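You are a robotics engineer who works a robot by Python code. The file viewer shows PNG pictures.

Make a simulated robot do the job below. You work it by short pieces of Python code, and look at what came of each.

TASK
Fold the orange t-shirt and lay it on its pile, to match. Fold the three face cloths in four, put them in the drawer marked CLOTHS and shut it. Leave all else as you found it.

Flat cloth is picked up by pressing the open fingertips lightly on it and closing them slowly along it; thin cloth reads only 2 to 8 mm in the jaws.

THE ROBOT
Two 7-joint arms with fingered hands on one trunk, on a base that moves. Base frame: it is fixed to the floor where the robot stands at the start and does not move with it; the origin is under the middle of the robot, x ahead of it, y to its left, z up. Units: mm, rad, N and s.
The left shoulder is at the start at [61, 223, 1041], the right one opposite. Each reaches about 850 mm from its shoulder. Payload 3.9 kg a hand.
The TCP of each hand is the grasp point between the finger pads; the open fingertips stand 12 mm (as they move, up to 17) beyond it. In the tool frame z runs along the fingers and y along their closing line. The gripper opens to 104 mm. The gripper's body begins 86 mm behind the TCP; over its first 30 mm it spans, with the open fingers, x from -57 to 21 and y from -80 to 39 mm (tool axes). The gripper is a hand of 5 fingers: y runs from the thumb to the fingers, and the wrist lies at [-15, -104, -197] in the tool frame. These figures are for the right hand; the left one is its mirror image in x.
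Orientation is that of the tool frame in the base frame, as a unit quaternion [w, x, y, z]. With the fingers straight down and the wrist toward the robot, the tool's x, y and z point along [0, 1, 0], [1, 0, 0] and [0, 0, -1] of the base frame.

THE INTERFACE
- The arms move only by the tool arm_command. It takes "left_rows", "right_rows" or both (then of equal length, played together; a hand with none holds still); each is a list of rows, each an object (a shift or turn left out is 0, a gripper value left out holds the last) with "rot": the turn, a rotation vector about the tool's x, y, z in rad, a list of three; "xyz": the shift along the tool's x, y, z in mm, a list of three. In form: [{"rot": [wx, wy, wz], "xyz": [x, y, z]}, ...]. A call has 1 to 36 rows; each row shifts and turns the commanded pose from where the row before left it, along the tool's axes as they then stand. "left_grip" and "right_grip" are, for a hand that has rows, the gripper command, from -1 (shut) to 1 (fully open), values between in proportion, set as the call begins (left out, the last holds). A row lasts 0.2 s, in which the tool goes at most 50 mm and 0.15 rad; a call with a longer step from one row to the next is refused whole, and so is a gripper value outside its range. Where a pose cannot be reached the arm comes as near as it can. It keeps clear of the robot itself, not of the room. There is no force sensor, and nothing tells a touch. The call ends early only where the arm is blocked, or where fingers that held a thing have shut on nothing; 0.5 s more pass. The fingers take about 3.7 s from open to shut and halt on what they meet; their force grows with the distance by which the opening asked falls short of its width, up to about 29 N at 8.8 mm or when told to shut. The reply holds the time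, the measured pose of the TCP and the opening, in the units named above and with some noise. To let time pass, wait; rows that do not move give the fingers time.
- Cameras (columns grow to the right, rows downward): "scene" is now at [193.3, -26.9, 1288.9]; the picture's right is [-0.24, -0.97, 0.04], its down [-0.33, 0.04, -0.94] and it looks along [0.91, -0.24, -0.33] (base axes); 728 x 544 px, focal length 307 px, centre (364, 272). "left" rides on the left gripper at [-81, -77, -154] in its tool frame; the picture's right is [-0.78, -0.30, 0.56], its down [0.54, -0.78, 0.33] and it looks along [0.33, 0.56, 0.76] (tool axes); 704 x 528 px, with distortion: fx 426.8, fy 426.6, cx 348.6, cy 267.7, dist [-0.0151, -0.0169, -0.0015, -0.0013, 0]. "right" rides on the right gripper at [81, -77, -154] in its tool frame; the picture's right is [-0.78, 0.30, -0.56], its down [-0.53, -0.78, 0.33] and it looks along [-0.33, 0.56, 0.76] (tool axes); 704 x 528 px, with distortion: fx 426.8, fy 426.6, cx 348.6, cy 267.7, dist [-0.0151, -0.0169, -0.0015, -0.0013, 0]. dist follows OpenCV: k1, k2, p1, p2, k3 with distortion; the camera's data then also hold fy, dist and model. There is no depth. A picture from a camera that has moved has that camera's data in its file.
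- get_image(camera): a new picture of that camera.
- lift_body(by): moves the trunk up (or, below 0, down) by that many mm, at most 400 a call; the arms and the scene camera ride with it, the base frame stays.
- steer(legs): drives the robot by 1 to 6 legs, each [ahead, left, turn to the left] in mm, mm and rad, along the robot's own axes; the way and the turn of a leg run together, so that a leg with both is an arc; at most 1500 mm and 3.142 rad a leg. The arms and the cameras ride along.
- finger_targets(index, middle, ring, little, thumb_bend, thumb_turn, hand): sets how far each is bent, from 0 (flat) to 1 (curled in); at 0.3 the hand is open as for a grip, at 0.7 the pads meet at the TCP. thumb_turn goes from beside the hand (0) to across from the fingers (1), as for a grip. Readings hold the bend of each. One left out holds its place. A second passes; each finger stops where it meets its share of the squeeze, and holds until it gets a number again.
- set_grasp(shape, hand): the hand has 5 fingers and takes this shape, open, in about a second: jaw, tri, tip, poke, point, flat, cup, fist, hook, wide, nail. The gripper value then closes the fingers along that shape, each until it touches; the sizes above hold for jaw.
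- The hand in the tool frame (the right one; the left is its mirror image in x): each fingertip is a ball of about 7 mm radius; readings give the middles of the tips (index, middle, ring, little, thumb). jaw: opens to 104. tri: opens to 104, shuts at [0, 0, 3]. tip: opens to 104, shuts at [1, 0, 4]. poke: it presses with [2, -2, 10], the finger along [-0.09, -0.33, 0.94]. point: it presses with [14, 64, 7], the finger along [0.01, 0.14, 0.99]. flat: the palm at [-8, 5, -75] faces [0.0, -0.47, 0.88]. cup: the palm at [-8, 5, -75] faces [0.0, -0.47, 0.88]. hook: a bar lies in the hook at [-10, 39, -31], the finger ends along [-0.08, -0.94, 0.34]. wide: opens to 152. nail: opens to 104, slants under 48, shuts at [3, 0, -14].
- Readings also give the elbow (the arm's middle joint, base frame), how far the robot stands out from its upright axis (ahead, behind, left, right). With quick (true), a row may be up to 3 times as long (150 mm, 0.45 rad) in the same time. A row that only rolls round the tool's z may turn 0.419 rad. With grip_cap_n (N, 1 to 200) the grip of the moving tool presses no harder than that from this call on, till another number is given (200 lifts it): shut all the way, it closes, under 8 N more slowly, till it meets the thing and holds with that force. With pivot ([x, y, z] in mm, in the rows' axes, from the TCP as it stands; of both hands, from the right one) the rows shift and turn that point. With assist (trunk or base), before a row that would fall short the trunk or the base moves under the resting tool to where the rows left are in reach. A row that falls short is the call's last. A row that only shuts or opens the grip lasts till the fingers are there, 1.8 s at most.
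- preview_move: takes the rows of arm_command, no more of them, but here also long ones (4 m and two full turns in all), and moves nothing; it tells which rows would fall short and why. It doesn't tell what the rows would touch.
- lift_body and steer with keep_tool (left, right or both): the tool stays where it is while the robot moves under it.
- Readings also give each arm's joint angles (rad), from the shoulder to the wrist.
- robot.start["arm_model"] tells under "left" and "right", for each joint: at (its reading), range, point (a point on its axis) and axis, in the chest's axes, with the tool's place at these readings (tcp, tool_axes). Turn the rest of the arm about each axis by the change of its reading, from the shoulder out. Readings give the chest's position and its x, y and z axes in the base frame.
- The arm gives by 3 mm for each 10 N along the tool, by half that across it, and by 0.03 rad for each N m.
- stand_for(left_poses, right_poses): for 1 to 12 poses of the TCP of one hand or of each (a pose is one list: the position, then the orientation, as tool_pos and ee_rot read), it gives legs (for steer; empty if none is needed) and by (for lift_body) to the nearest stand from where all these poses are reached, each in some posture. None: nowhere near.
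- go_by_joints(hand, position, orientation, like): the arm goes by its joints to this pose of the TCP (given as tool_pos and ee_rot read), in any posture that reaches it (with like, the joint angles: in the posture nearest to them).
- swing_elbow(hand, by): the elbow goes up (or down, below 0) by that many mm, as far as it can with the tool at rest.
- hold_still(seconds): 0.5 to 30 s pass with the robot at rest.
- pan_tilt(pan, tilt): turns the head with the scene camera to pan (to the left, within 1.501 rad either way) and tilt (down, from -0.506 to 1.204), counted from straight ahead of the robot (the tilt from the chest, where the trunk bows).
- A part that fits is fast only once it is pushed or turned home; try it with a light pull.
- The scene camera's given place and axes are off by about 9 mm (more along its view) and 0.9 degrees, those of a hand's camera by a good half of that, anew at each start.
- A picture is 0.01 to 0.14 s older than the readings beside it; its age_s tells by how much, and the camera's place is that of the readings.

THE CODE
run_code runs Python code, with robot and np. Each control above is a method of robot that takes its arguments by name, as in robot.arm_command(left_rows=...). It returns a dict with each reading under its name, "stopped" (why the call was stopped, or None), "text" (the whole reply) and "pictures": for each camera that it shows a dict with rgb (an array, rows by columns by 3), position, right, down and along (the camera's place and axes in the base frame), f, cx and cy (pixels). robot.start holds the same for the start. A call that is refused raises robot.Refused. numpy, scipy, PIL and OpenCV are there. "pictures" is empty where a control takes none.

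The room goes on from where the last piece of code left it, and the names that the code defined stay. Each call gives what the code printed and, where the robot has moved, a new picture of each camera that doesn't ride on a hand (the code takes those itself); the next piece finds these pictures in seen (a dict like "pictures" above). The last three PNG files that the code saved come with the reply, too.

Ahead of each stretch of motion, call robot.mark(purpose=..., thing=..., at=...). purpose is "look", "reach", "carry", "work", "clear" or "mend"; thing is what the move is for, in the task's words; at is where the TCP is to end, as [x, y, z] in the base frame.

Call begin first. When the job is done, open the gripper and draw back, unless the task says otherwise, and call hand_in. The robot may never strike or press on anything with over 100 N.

Request:
begin()

```text
The code runs in /workdir/runs/start0.
time_s: 0.0
left_tool_pos: [586.1, 131.2, 971.2]
left_ee_rot: [-0.001, 0.707, 0.707, 0.0]
left_opening: 103.6
left_shape: jaw
left_bend: [0.3, 0.3, 0.3, 0.3, 0.3, 0.97]
left_fingertips: [[-5.6, 56.7, 3.7], [10.5, 58.5, 4.7], [28.0, 59.7, 0.4], [42.3, 57.5, -19.1], [-0.7, -59.2, 1.8]]
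left_joint angles: [1.616, 0.524, -0.96, 1.709, 0.927, -1.773, 0.908]
left_elbow: [351.9, 373.0, 1013.0]
right_tool_pos: [447.3, -297.2, 954.7]
right_ee_rot: [0.0, 0.707, 0.707, 0.0]
right_opening: 103.6
right_shape: jaw
right_bend: [0.3, 0.3, 0.3, 0.3, 0.3, 0.97]
right_fingertips: [[6.8, 57.5, 3.3], [-11.6, 59.2, 4.2], [-27.8, 58.6, 0.4], [-42.4, 57.0, -18.8], [-0.6, -59.8, 2.4]]
right_joint angles: [1.196, 1.11, -0.457, 2.232, -1.946, 1.791, -2.335]
right_elbow: [201.0, -513.0, 975.0]
trunk travel left (down, up): [-166.0, 225.0]
robot x, y, heading: [3.5, -3.2, 0.002]
stands out: [660.0, 430.0, 450.0, 590.0]
chest position: [24.3, -0.9, 1047.3]
chest axes: [[0.9833, 0.0002, -0.1818], [0.0, 1.0, 0.0009], [0.1818, -0.0009, 0.9833]]
head pan, tilt: [-0.246, 0.161]
at 0 s; pictures: scene
```

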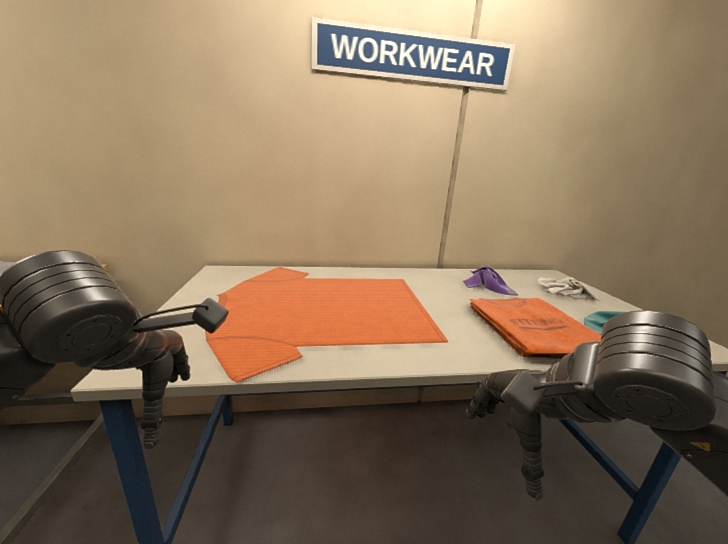

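```python
import json
from PIL import Image
s=robot.start
print(s.keys())
for k,v in s.items():
    if k not in('pictures','text'): print(k,v)
p=s['pictures']['scene']
print({k:v for k,v in p.items() if k!='rgb'})
Image.fromarray(p['rgb']).resize((1456,1088),Image.LANCZOS).save('s0.png')
for c in ['left','right']:
    r=robot.get_image(camera=c)
    print(r.keys())
    Image.fromarray(r['pictures'][c]['rgb']).save(c+'.png')
    print({k:v for k,v in r['pictures'][c].items() if k!='rgb'})
```

```text
dict_keys(['stopped', 'text', 'time_s', 'left_tool_pos', 'left_ee_rot', 'left_opening', 'left_shape', 'left_bend', 'left_fingertips', 'left_joint angles', 'left_elbow', 'right_tool_pos', 'right_ee_rot', 'right_opening', 'right_shape', 'right_bend', 'right_fingertips', 'right_joint angles', 'right_elbow', 'trunk travel left (down, up)', 'robot x, y, heading', 'stands out', 'chest position', 'chest axes', 'head pan, tilt', 'pictures', 'arm_model'])
stopped None
time_s 0.0
left_tool_pos [586.1, 131.2, 971.2]
left_ee_rot [-0.001, 0.707, 0.707, 0.0]
left_opening 103.6
left_shape jaw
left_bend [0.3, 0.3, 0.3, 0.3, 0.3, 0.97]
left_fingertips [[-5.6, 56.7, 3.7], [10.5, 58.5, 4.7], [28.0, 59.7, 0.4], [42.3, 57.5, -19.1], [-0.7, -59.2, 1.8]]
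left_joint angles [1.616, 0.524, -0.96, 1.709, 0.927, -1.773, 0.908]
left_elbow [351.9, 373.0, 1013.0]
right_tool_pos [447.3, -297.2, 954.7]
right_ee_rot [0.0, 0.707, 0.707, 0.0]
right_opening 103.6
right_shape jaw
right_bend [0.3, 0.3, 0.3, 0.3, 0.3, 0.97]
right_fingertips [[6.8, 57.5, 3.3], [-11.6, 59.2, 4.2], [-27.8, 58.6, 0.4], [-42.4, 57.0, -18.8], [-0.6, -59.8, 2.4]]
right_joint angles [1.196, 1.11, -0.457, 2.232, -1.946, 1.791, -2.335]
right_elbow [201.0, -513.0, 975.0]
trunk travel left (down, up) [-166.0, 225.0]
robot x, y, heading [3.5, -3.2, 0.002]
stands out [660.0, 430.0, 450.0, 590.0]
chest position [24.3, -0.9, 1047.3]
chest axes [[0.9833, 0.0002, -0.1818], [0.0, 1.0, 0.0009], [0.1818, -0.0009, 0.9833]]
head pan, tilt [-0.246, 0.161]
arm_model {'left': {'at': [1.61548, 0.52342, -0.96011, 1.70938, 0.92642, -1.77325, 0.9067], 'range': [[-1.15192, 2.96706], [-0.40143, 2.56563], [-2.56563, 2.56563], [0.03491, 2.51327], [-2.86234, 2.86234], [-2.00713, 2.00713], [-3.00197, 3.00197]], 'point': [[37.8, 154.5, 0.2], [37.8, 224.0, 0.1], [122.8, 273.1, 4.1], [328.9, 373.5, 25.1], [372.2, 306.8, 83.8], [425.4, 148.2, 203.4], [465.9, 148.1, 166.2]], 'axis': [[-0.0002, -1.0, 0.0009], [-0.0468, 0.0009, 0.9989], [-0.8653, -0.4997, -0.0401], [0.3245, -0.4974, -0.8045], [-0.2589, 0.7714, -0.5813], [-0.5324, -0.6161, -0.5804], [-0.7374, 0.0009, 0.6754]], 'slides': [False, False, False, False, False, False, False], 'tcp': [564.1, 133.0, 28.5], 'tool_axes': [[0.0009, 1.0, -0.0004], [0.9832, -0.0008, 0.1825], [0.1825, -0.0006, -0.9832]]}, 'right': {'at': [1.19503, 1.1102, -0.45745, 2.23158, -1.94552, 1.79018, -2.3349], 'range': [[-1.15192, 2.96706], [-0.40143, 2.56563], [-2.56563, 2.56563], [0.03491, 2.51327], [-2.86234, 2.86234], [-2.00713, 2.00713], [-3.00197, 3.00197]], 'point':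 [[37.7, -152.6, 0.5], [37.7, -222.1, 0.5], [78.4, -310.2, -15.3], [187.2, -511.7, -38.6], [230.8, -455.2, 29.7], [291.6, -310.2, 162.2], [332.2, -310.3, 125.1]], 'axis': [[-0.0002, -1.0, 0.0009], [-0.3651, -0.0007, -0.931], [0.4137, -0.896, -0.1615], [-0.587, -0.3981, 0.7049], [0.2955, 0.7053, 0.6444], [-0.4865, 0.6916, -0.5338], [0.7382, -0.0014, -0.6746]], 'slides': [False, False, False, False, False, False, False], 'tcp': [430.5, -295.5, -12.5], 'tool_axes': [[0.0008, 1.0, -0.0013], [0.983, -0.0005, 0.1835], [0.1835, -0.0014, -0.983]]}}
{'position': array([ 193.3,  -26.9, 1288.9]), 'right': array([-0.2403, -0.9697,  0.0436]), 'down': array([-0.3315,  0.0398, -0.9426]), 'along': array([ 0.9124, -0.2409, -0.331 ]), 'f': 306.7, 'cx': 364.0, 'cy': 272.0, 'age_s': 0.02}
dict_keys(['stopped', 'text', 'taken', 'pictures'])
{'position': array([ 509.3,   49.4, 1125.2]), 'right': array([-0.2968, -0.776 , -0.5565]), 'down': array([-0.7774,  0.5348, -0.3312]), 'along': array([ 0.5547,  0.3343, -0.762 ]), 'f': 426.8, 'cx': 348.6, 'cy': 267.7, 'fy': 426.6, 'dist': array([-0.0151, -0.0169, -0.0015, -0.0013,  0.    ]), 'model': 'radial', 'age_s': 0.028}
dict_keys(['stopped', 'text', 'taken', 'pictures'])
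{'position': array([ 370.4, -215.7, 1107.9]), 'right': array([ 0.2965, -0.7756,  0.5572]), 'down': array([-0.7767, -0.5354, -0.3318]), 'along': array([ 0.5556, -0.3344, -0.7612]), 'f': 426.8, 'cx': 348.6, 'cy': 267.7, 'fy': 426.6, 'dist': array([-0.0151, -0.0169, -0.0015, -0.0013,  0.    ]), 'model': 'radial', 'age_s': 0.031}
at 0 s; pictures: s0.png, left.png, right.png
```

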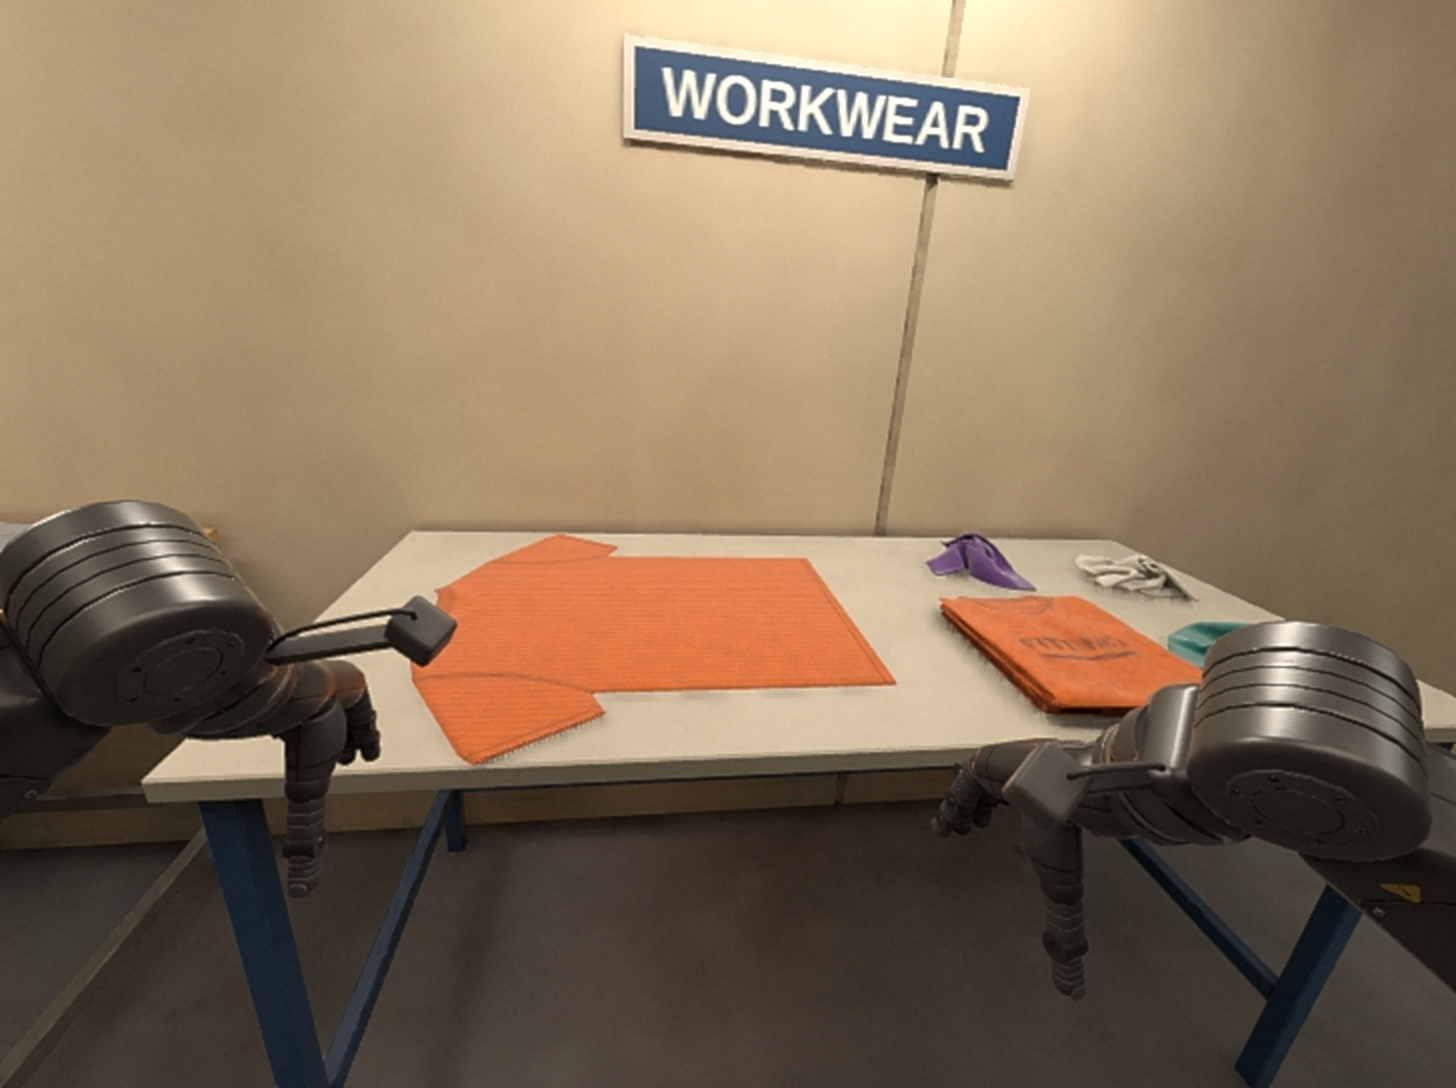

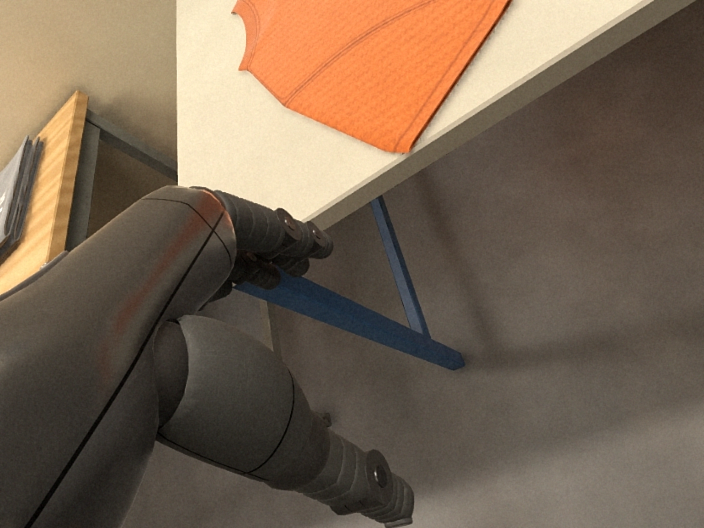

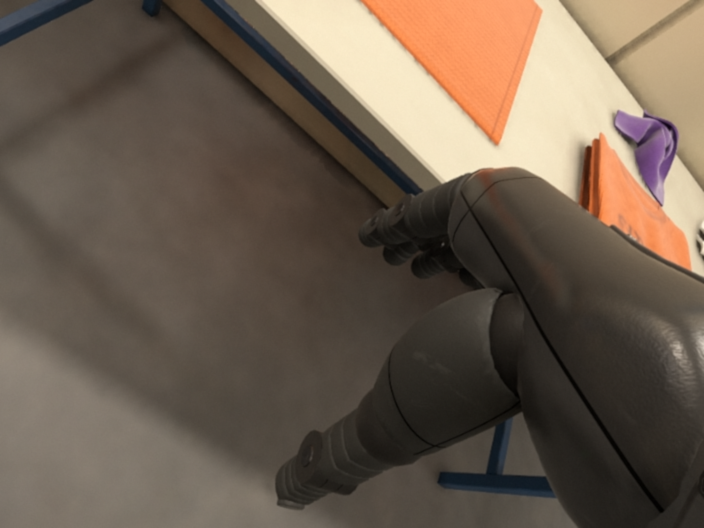

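```python
import cv2
from scipy.spatial.transform import Rotation as Rot
P={}
def snap(c,name=None,scale=2,save=True):
    p=robot.get_image(camera=c)['pictures'][c]
    if name:
        P[name]=p
        if save:
            im=Image.fromarray(p['rgb']); im.resize((int(im.width*scale),int(im.height*scale)),Image.LANCZOS).save(name+'.png')
    return p
def ray(p,u,v):
    if 'dist' in p:
        K=np.array([[p['f'],0,p['cx']],[0,p['fy'],p['cy']],[0,0,1.]])
        x,y=cv2.undistortPoints(np.array([[[u,v]]],float),K,np.array(p['dist']))[0,0]
    else:
        x=(u-p['cx'])/p['f']; y=(v-p['cy'])/p['f']
    d=p['along']+x*p['right']+y*p['down']
    return p['position'],d/np.linalg.norm(d)
def hit(p,u,v,z):
    o,d=ray(p,u,v); return o+d*(z-o[2])/d[2]
def proj(p,X):
    X=np.asarray(X,float)-p['position']
    c=np.array([X@p['right'],X@p['down'],X@p['along']])
    x,y=c[0]/c[2],c[1]/c[2]
    if 'dist' in p:
        k1,k2,p1,p2,k3=p['dist']; r2=x*x+y*y; k=1+k1*r2+k2*r2*r2
        x,y=x*k+2*p1*x*y+p2*(r2+2*x*x), y*k+p1*(r2+2*y*y)+2*p2*x*y
        return np.array([p['cx']+p['f']*x,p['cy']+p['fy']*y])
    return np.array([p['cx']+p['f']*x,p['cy']+p['f']*y])
def tri(obs):
    A=np.zeros((3,3));b=np.zeros(3);L=[]
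    for p,u,v in obs:
        o,d=ray(p,u,v);M=np.eye(3)-np.outer(d,d);A+=M;b+=M@o;L.append((o,M))
    X=np.linalg.solve(A,b)
    return X,[float(np.linalg.norm(M@(X-o))) for o,M in L]
np.set_printoptions(precision=1,suppress=True,linewidth=160)
P['s0']=s['pictures']['scene']
snap('left','l0',save=False);snap('right','r0',save=False)
robot.mark(purpose='look',thing='piles and the drawer marked CLOTHS',at=s['left_tool_pos'])
r=robot.pan_tilt(pan=1.0,tilt=0.3)
snap('scene','s1')
r=robot.pan_tilt(pan=-1.1,tilt=0.3)
snap('scene','s2')
print(r['text'])
```

```text
time_s: 4.2
left_tool_pos: [586.3, 131.4, 971.0]
left_ee_rot: [-0.001, 0.707, 0.707, 0.0]
left_opening: 103.6
left_shape: jaw
left_bend: [0.3, 0.3, 0.3, 0.3, 0.3, 0.97]
left_fingertips: [[-5.6, 56.7, 3.7], [10.5, 58.5, 4.7], [28.0, 59.7, 0.4], [42.3, 57.5, -19.1], [-0.7, -59.2, 1.8]]
left_joint angles: [1.616, 0.524, -0.96, 1.707, 0.927, -1.773, 0.906]
left_elbow: [352.0, 372.0, 1013.0]
right_tool_pos: [447.4, -297.1, 954.8]
right_ee_rot: [-0.001, 0.707, 0.707, 0.0]
right_opening: 103.6
right_shape: jaw
right_bend: [0.3, 0.3, 0.3, 0.3, 0.3, 0.97]
right_fingertips: [[6.8, 57.5, 3.3], [-11.6, 59.2, 4.2], [-27.8, 58.6, 0.4], [-42.4, 57.0, -18.8], [-0.6, -59.8, 2.4]]
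right_joint angles: [1.196, 1.11, -0.457, 2.231, -1.944, 1.791, -2.335]
right_elbow: [202.0, -512.0, 975.0]
trunk travel left (down, up): [-166.0, 225.0]
robot x, y, heading: [3.5, -3.2, 0.002]
stands out: [660.0, 430.0, 450.0, 590.0]
chest position: [24.3, -1.0, 1047.3]
chest axes: [[0.9833, 0.0002, -0.1818], [0.0, 1.0, 0.0009], [0.1818, -0.0009, 0.9833]]
head pan, tilt: [-1.098, 0.3]
at 4 s; pictures: scene, s1.png, s2.png
```

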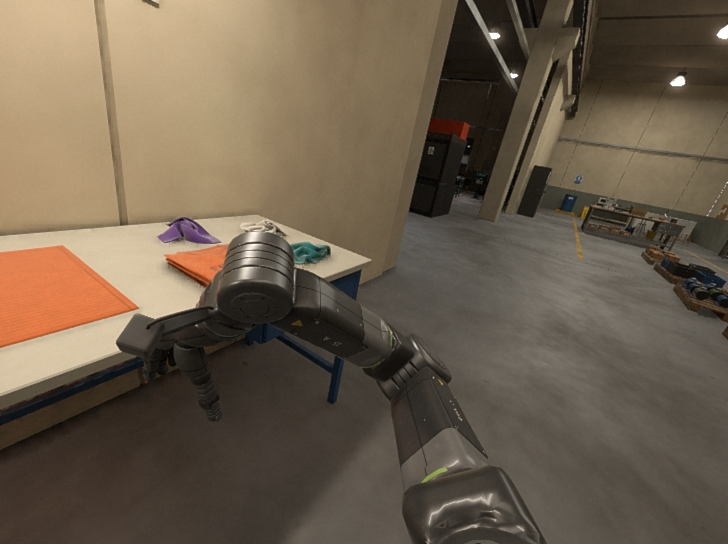

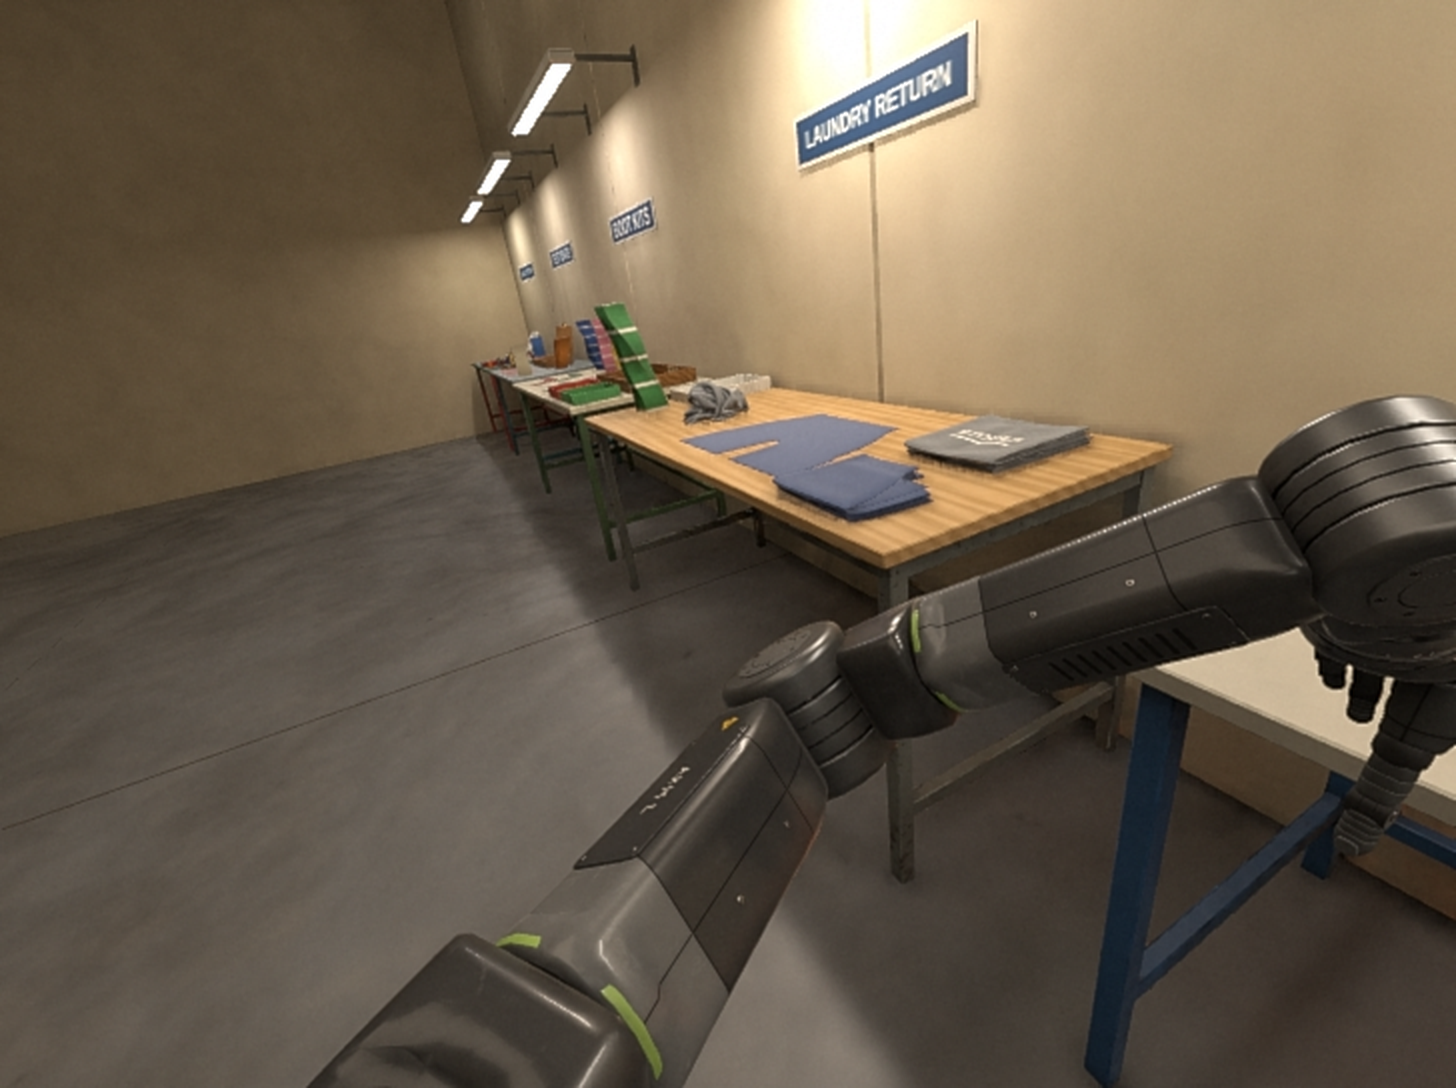

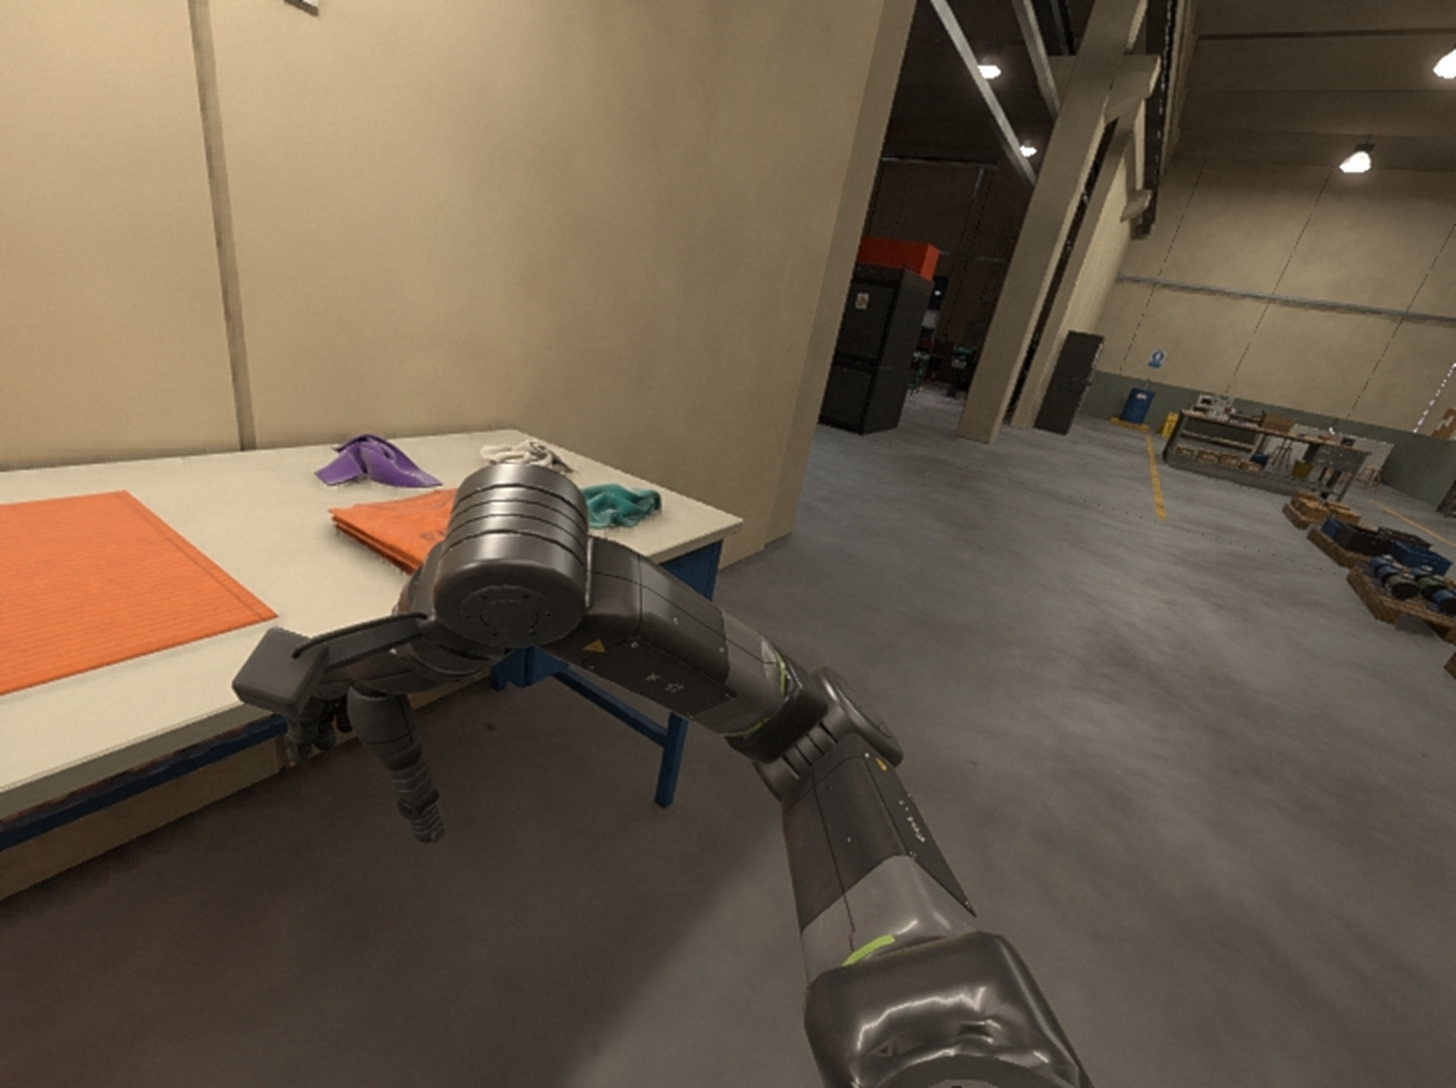

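```python
print(tri([(P['s0'],447.7,341.8),(P['r0'],497.5,145),(P['s2'],138.5,308)]))
print(tri([(P['s0'],236,381.5),(P['l0'],407,153)]))
print(tri([(P['s0'],403.5,279),(P['r0'],542,10),(P['s2'],63,245.5)]))
print(tri([(P['s0'],206,340),(P['l0'],284,105)]))
def crop(name,box,scale=4,out=None):
    p=P[name] if isinstance(name,str) else name
    im=Image.fromarray(p['rgb']).crop(box); im=im.resize((int(im.width*scale),int(im.height*scale)),Image.BICUBIC); im.save(out or 'crop.png')
crop('s0',(440,250,728,380),5,'c1.png')
crop('s0',(180,250,470,400),5,'c2.png')
```

```text
(array([ 802.3, -426. ,  875.1]), [10.314002269242607, 10.531998808743495, 4.475421821300968])
(array([779.4,  85.2, 842.2]), [4.753573008426445, 4.753573008426314])
(array([1276.3, -485.6,  869.8]), [12.529935563784695, 12.852234830097412, 8.249111314702253])
(array([1099.8,  218.8,  760.6]), [6.001077679137328, 6.001077679137096])
at 4 s; pictures: c1.png, c2.png
```

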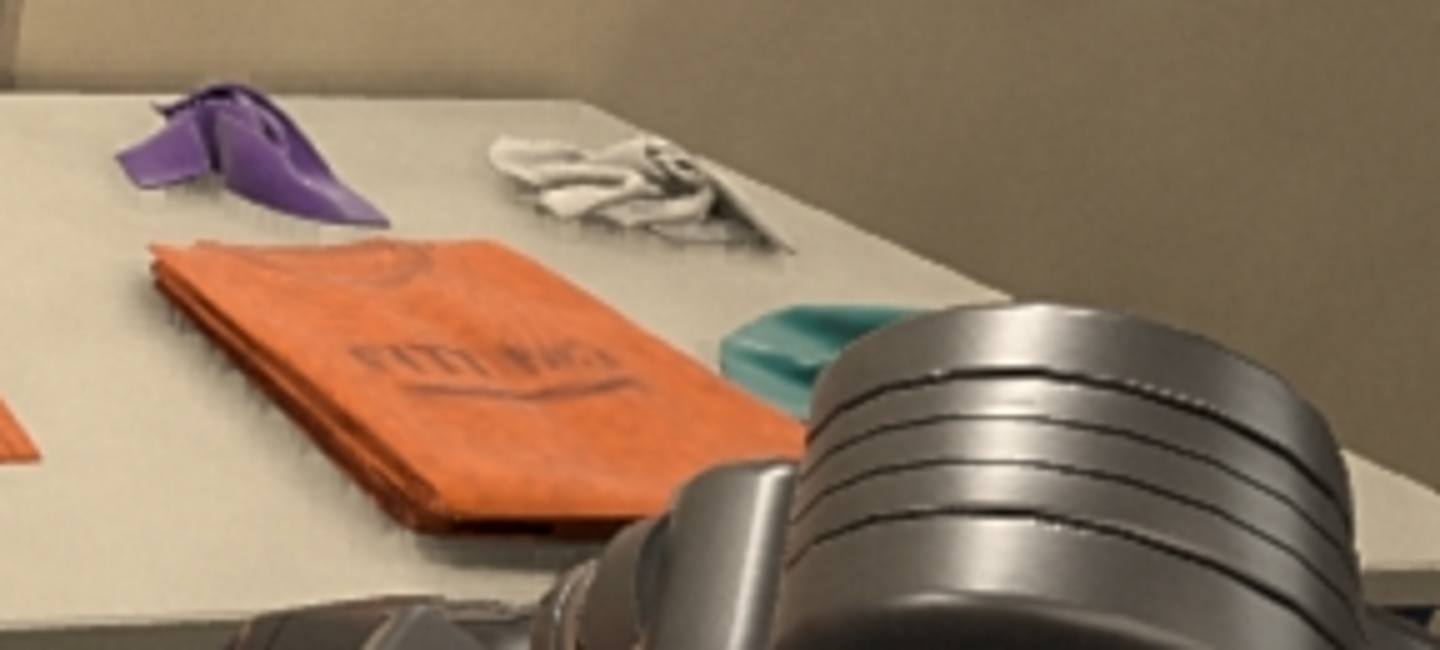

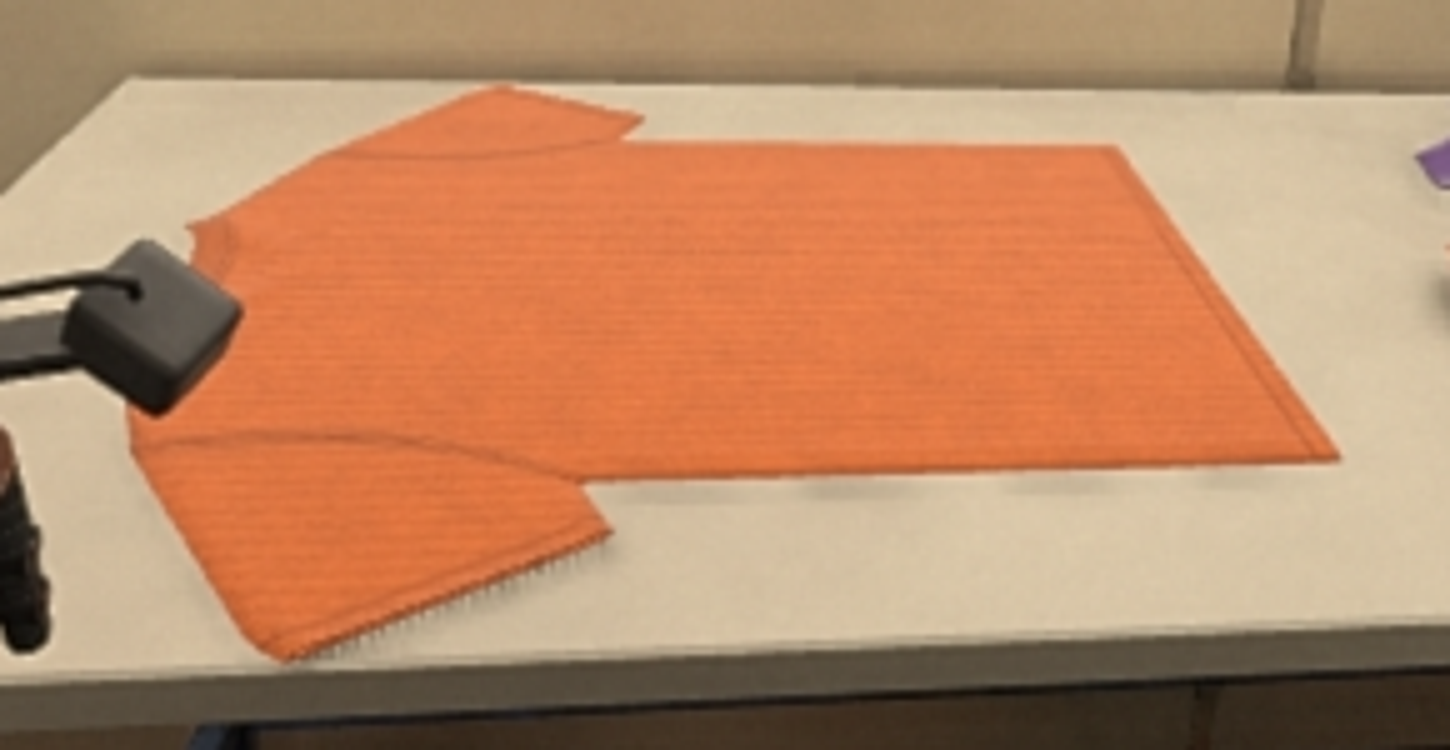

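```python
def projN(p,X):
    X=X-p['position']
    cx_,cy_,cz_=X@p['right'],X@p['down'],X@p['along']
    cz=np.where(cz_>1,cz_,1)
    x,y=cx_/cz,cy_/cz
    if 'dist' in p:
        k1,k2,p1,p2,k3=p['dist']; r2=x*x+y*y; k=1+k1*r2+k2*r2*r2
        bad=r2>2
        x,y=x*k+2*p1*x*y+p2*(r2+2*x*x), y*k+p1*(r2+2*y*y)+2*p2*x*y
        u,v=p['cx']+p['f']*x,p['cy']+p['fy']*y
        u=np.where(bad,-10,u)
    else: u,v=p['cx']+p['f']*x,p['cy']+p['f']*y
    u=np.where(cz_>1,u,-10)
    return u,v
def topraw(p,z,xr,yr,sc=1.0):
    xs=np.arange(xr[1],xr[0],-1/sc); ys=np.arange(yr[1],yr[0],-1/sc)
    YY,XX=np.meshgrid(ys,xs)
    u,v=projN(p,np.stack([XX,YY,np.full_like(XX,z)],-1))
    return cv2.remap(np.ascontiguousarray(p['rgb']),u.astype('f4'),v.astype('f4'),cv2.INTER_CUBIC)
def top(p,z,xr,yr,sc=1.0,out='top.png',grid=100,marks=()):
    if isinstance(p,str): p=P[p]
    im=topraw(p,z,xr,yr,sc)
    ov=im.copy()
    if grid:
        for x in range(int(np.ceil(xr[0]/grid)*grid),int(xr[1]),grid):
            r=int(round((xr[1]-x)*sc)); cv2.line(ov,(0,r),(im.shape[1],r),(0,255,255),1)
        for y in range(int(np.ceil(yr[0]/grid)*grid),int(yr[1]),grid):
            c=int(round((yr[1]-y)*sc)); cv2.line(ov,(c,0),(c,im.shape[0]),(0,255,255),1)
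        im=cv2.addWeighted(im,.75,ov,.25,0)
        for x in range(int(np.ceil(xr[0]/grid)*grid),int(xr[1]),grid):
            r=int(round((xr[1]-x)*sc)); cv2.putText(im,str(x),(2,r-2),0,.45,(0,60,255),1,cv2.LINE_AA)
        for y in range(int(np.ceil(yr[0]/grid)*grid),int(yr[1]),grid):
            c=int(round((yr[1]-y)*sc)); cv2.putText(im,str(y),(c+2,14),0,.45,(0,60,255),1,cv2.LINE_AA)
    for m in marks:
        cv2.circle(im,(int(round((yr[1]-m[1])*sc)),int(round((xr[1]-m[0])*sc))),4,(0,0,255),1,cv2.LINE_AA)
    if out: Image.fromarray(im).save(out)
    return im
top('s0',850,(600,1700),(-1500,500),0.75,'t0.png')
top('r0',850,(600,1700),(-1500,500),0.75,'t1.png')
top('l0',850,(600,1700),(-1500,500),0.75,'t2.png')
```

```text
at 4 s; pictures: t0.png, t1.png, t2.png
```

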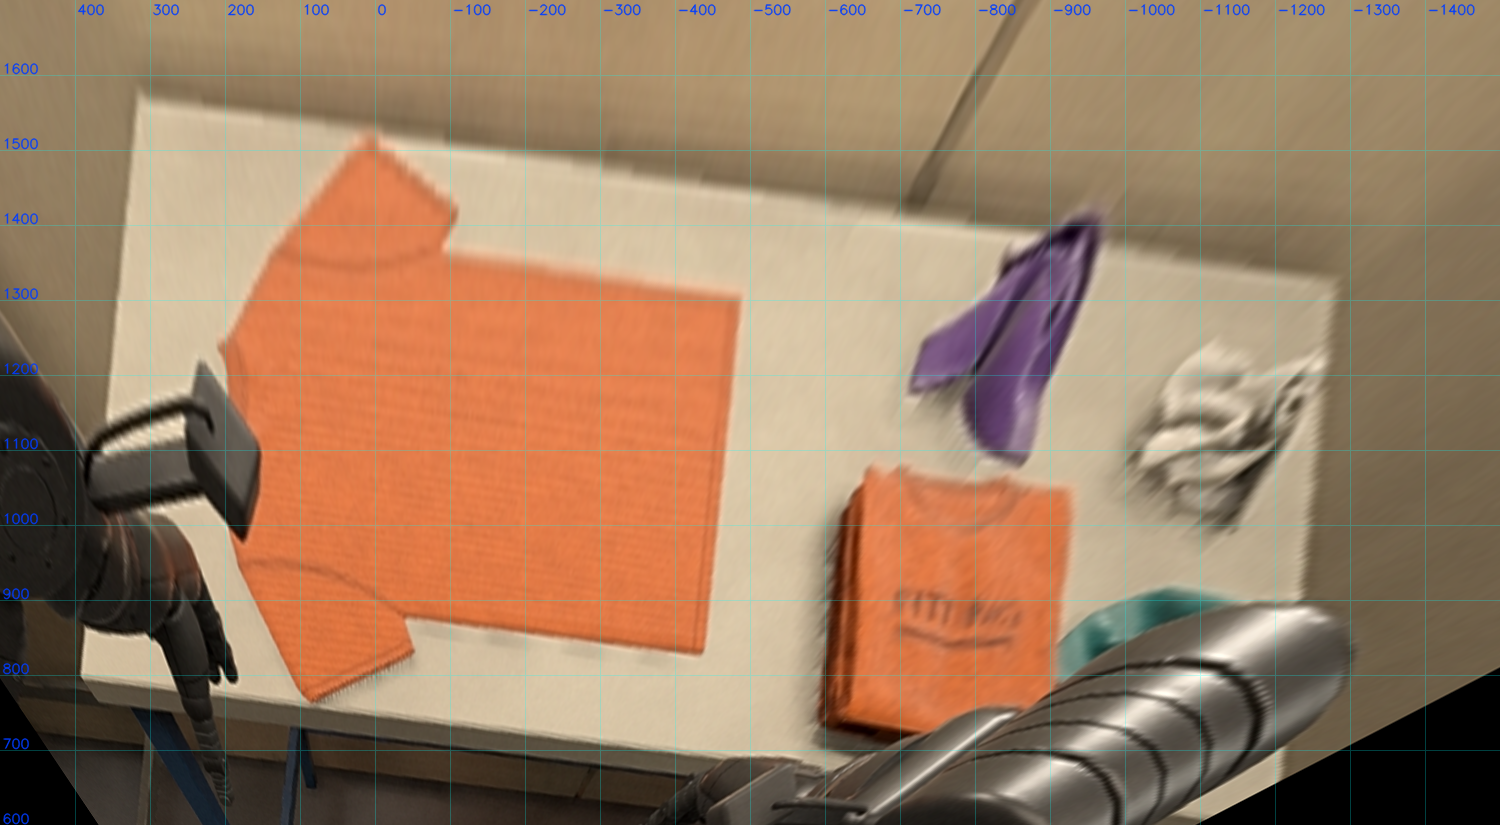

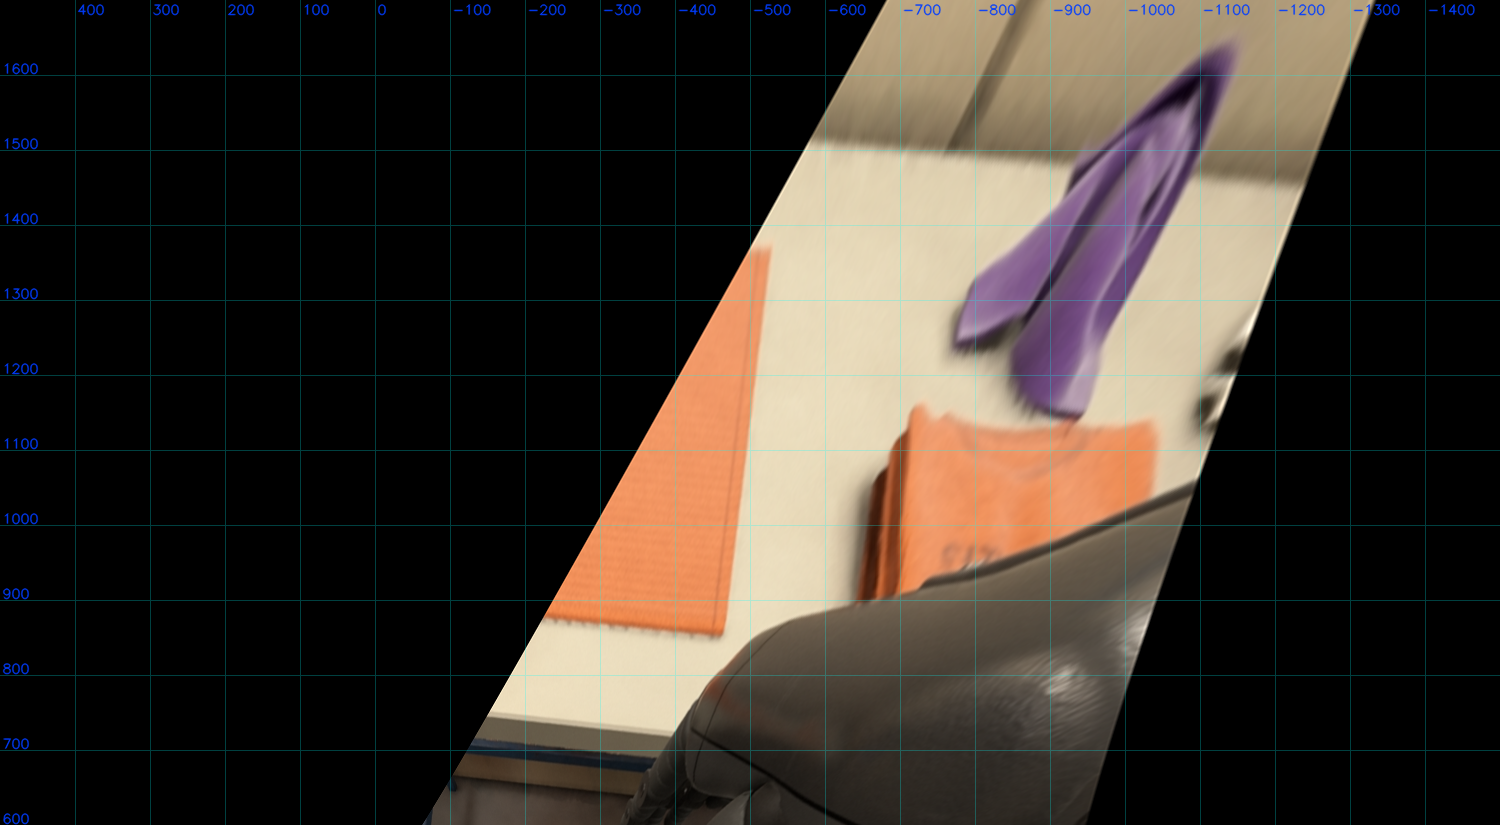

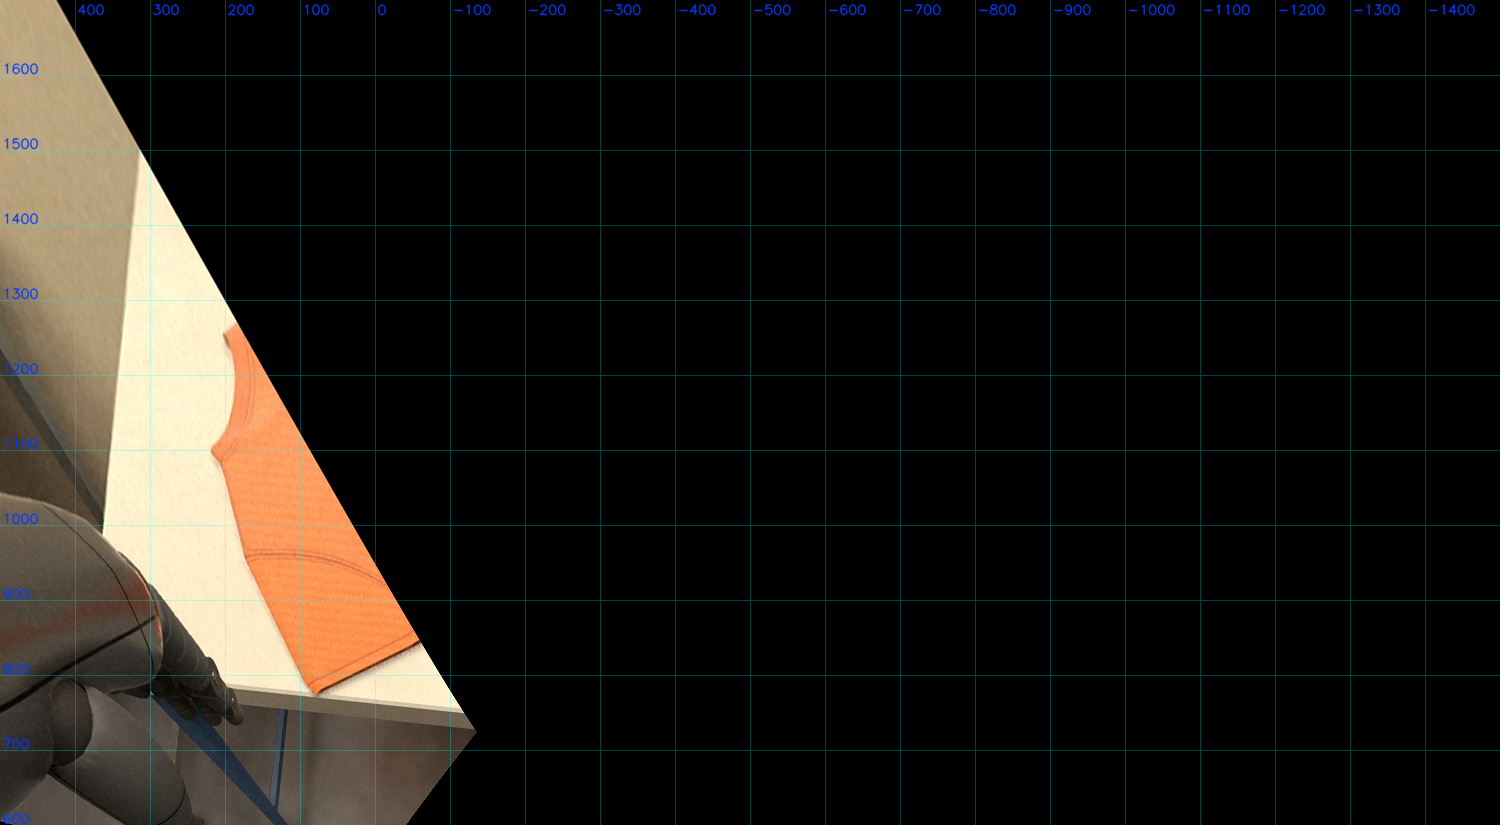

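```python
print([m for m in dir(robot) if not m.startswith('_')])
q=[0,0.7071,0.7071,0]
for x in [800,1000,1200,1350]:
    r=robot.stand_for(left_poses=[[x,100,860]+q],right_poses=[[x,-400,860]+q]); print(x,{k:v for k,v in r.items() if k not in('pictures',)} if r else r)
```

```text
['Refused', 'start']
800 {'stopped': None, 'text': 'legs: [[150.0, -75.0, 0.0]]\nby: 0.0', 'legs': [[150.0, -75.0, 0.0]], 'by': 0.0}
1000 {'stopped': None, 'text': 'legs: [[375.0, 0.0, 0.0]]\nby: 0.0', 'legs': [[375.0, 0.0, 0.0]], 'by': 0.0}
1200 {'stopped': None, 'text': 'legs: [[525.0, -75.0, 0.0]]\nby: -100.0', 'legs': [[525.0, -75.0, 0.0]], 'by': -100.0}
1350 {'stopped': None, 'text': 'legs: [[675.0, -150.0, 0.0]]\nby: 0.0', 'legs': [[675.0, -150.0, 0.0]], 'by': 0.0}
at 4 s; pictures: scene
```

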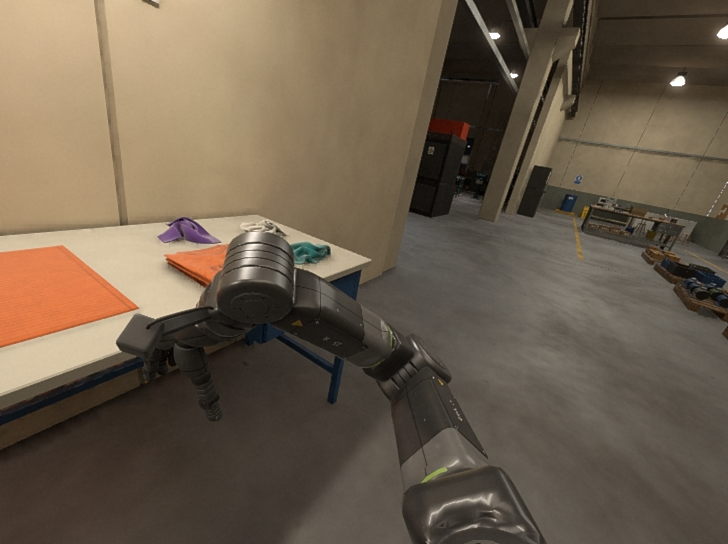

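```python
robot.mark(purpose='look',thing='room between the base and the table',at=s['left_tool_pos'])
r=robot.pan_tilt(pan=0.0,tilt=1.15)
p=snap('scene','s3'); print({k:v for k,v in p.items() if k!='rgb'})
```

```text
{'position': array([ 139.8,   -1.1, 1205.4]), 'right': array([-0., -1., -0.]), 'down': array([-1. ,  0. , -0.2]), 'along': array([ 0.2,  0. , -1. ]), 'f': 306.7, 'cx': 364.0, 'cy': 272.0, 'age_s': 0.026}
at 6 s; pictures: scene, s3.png
```

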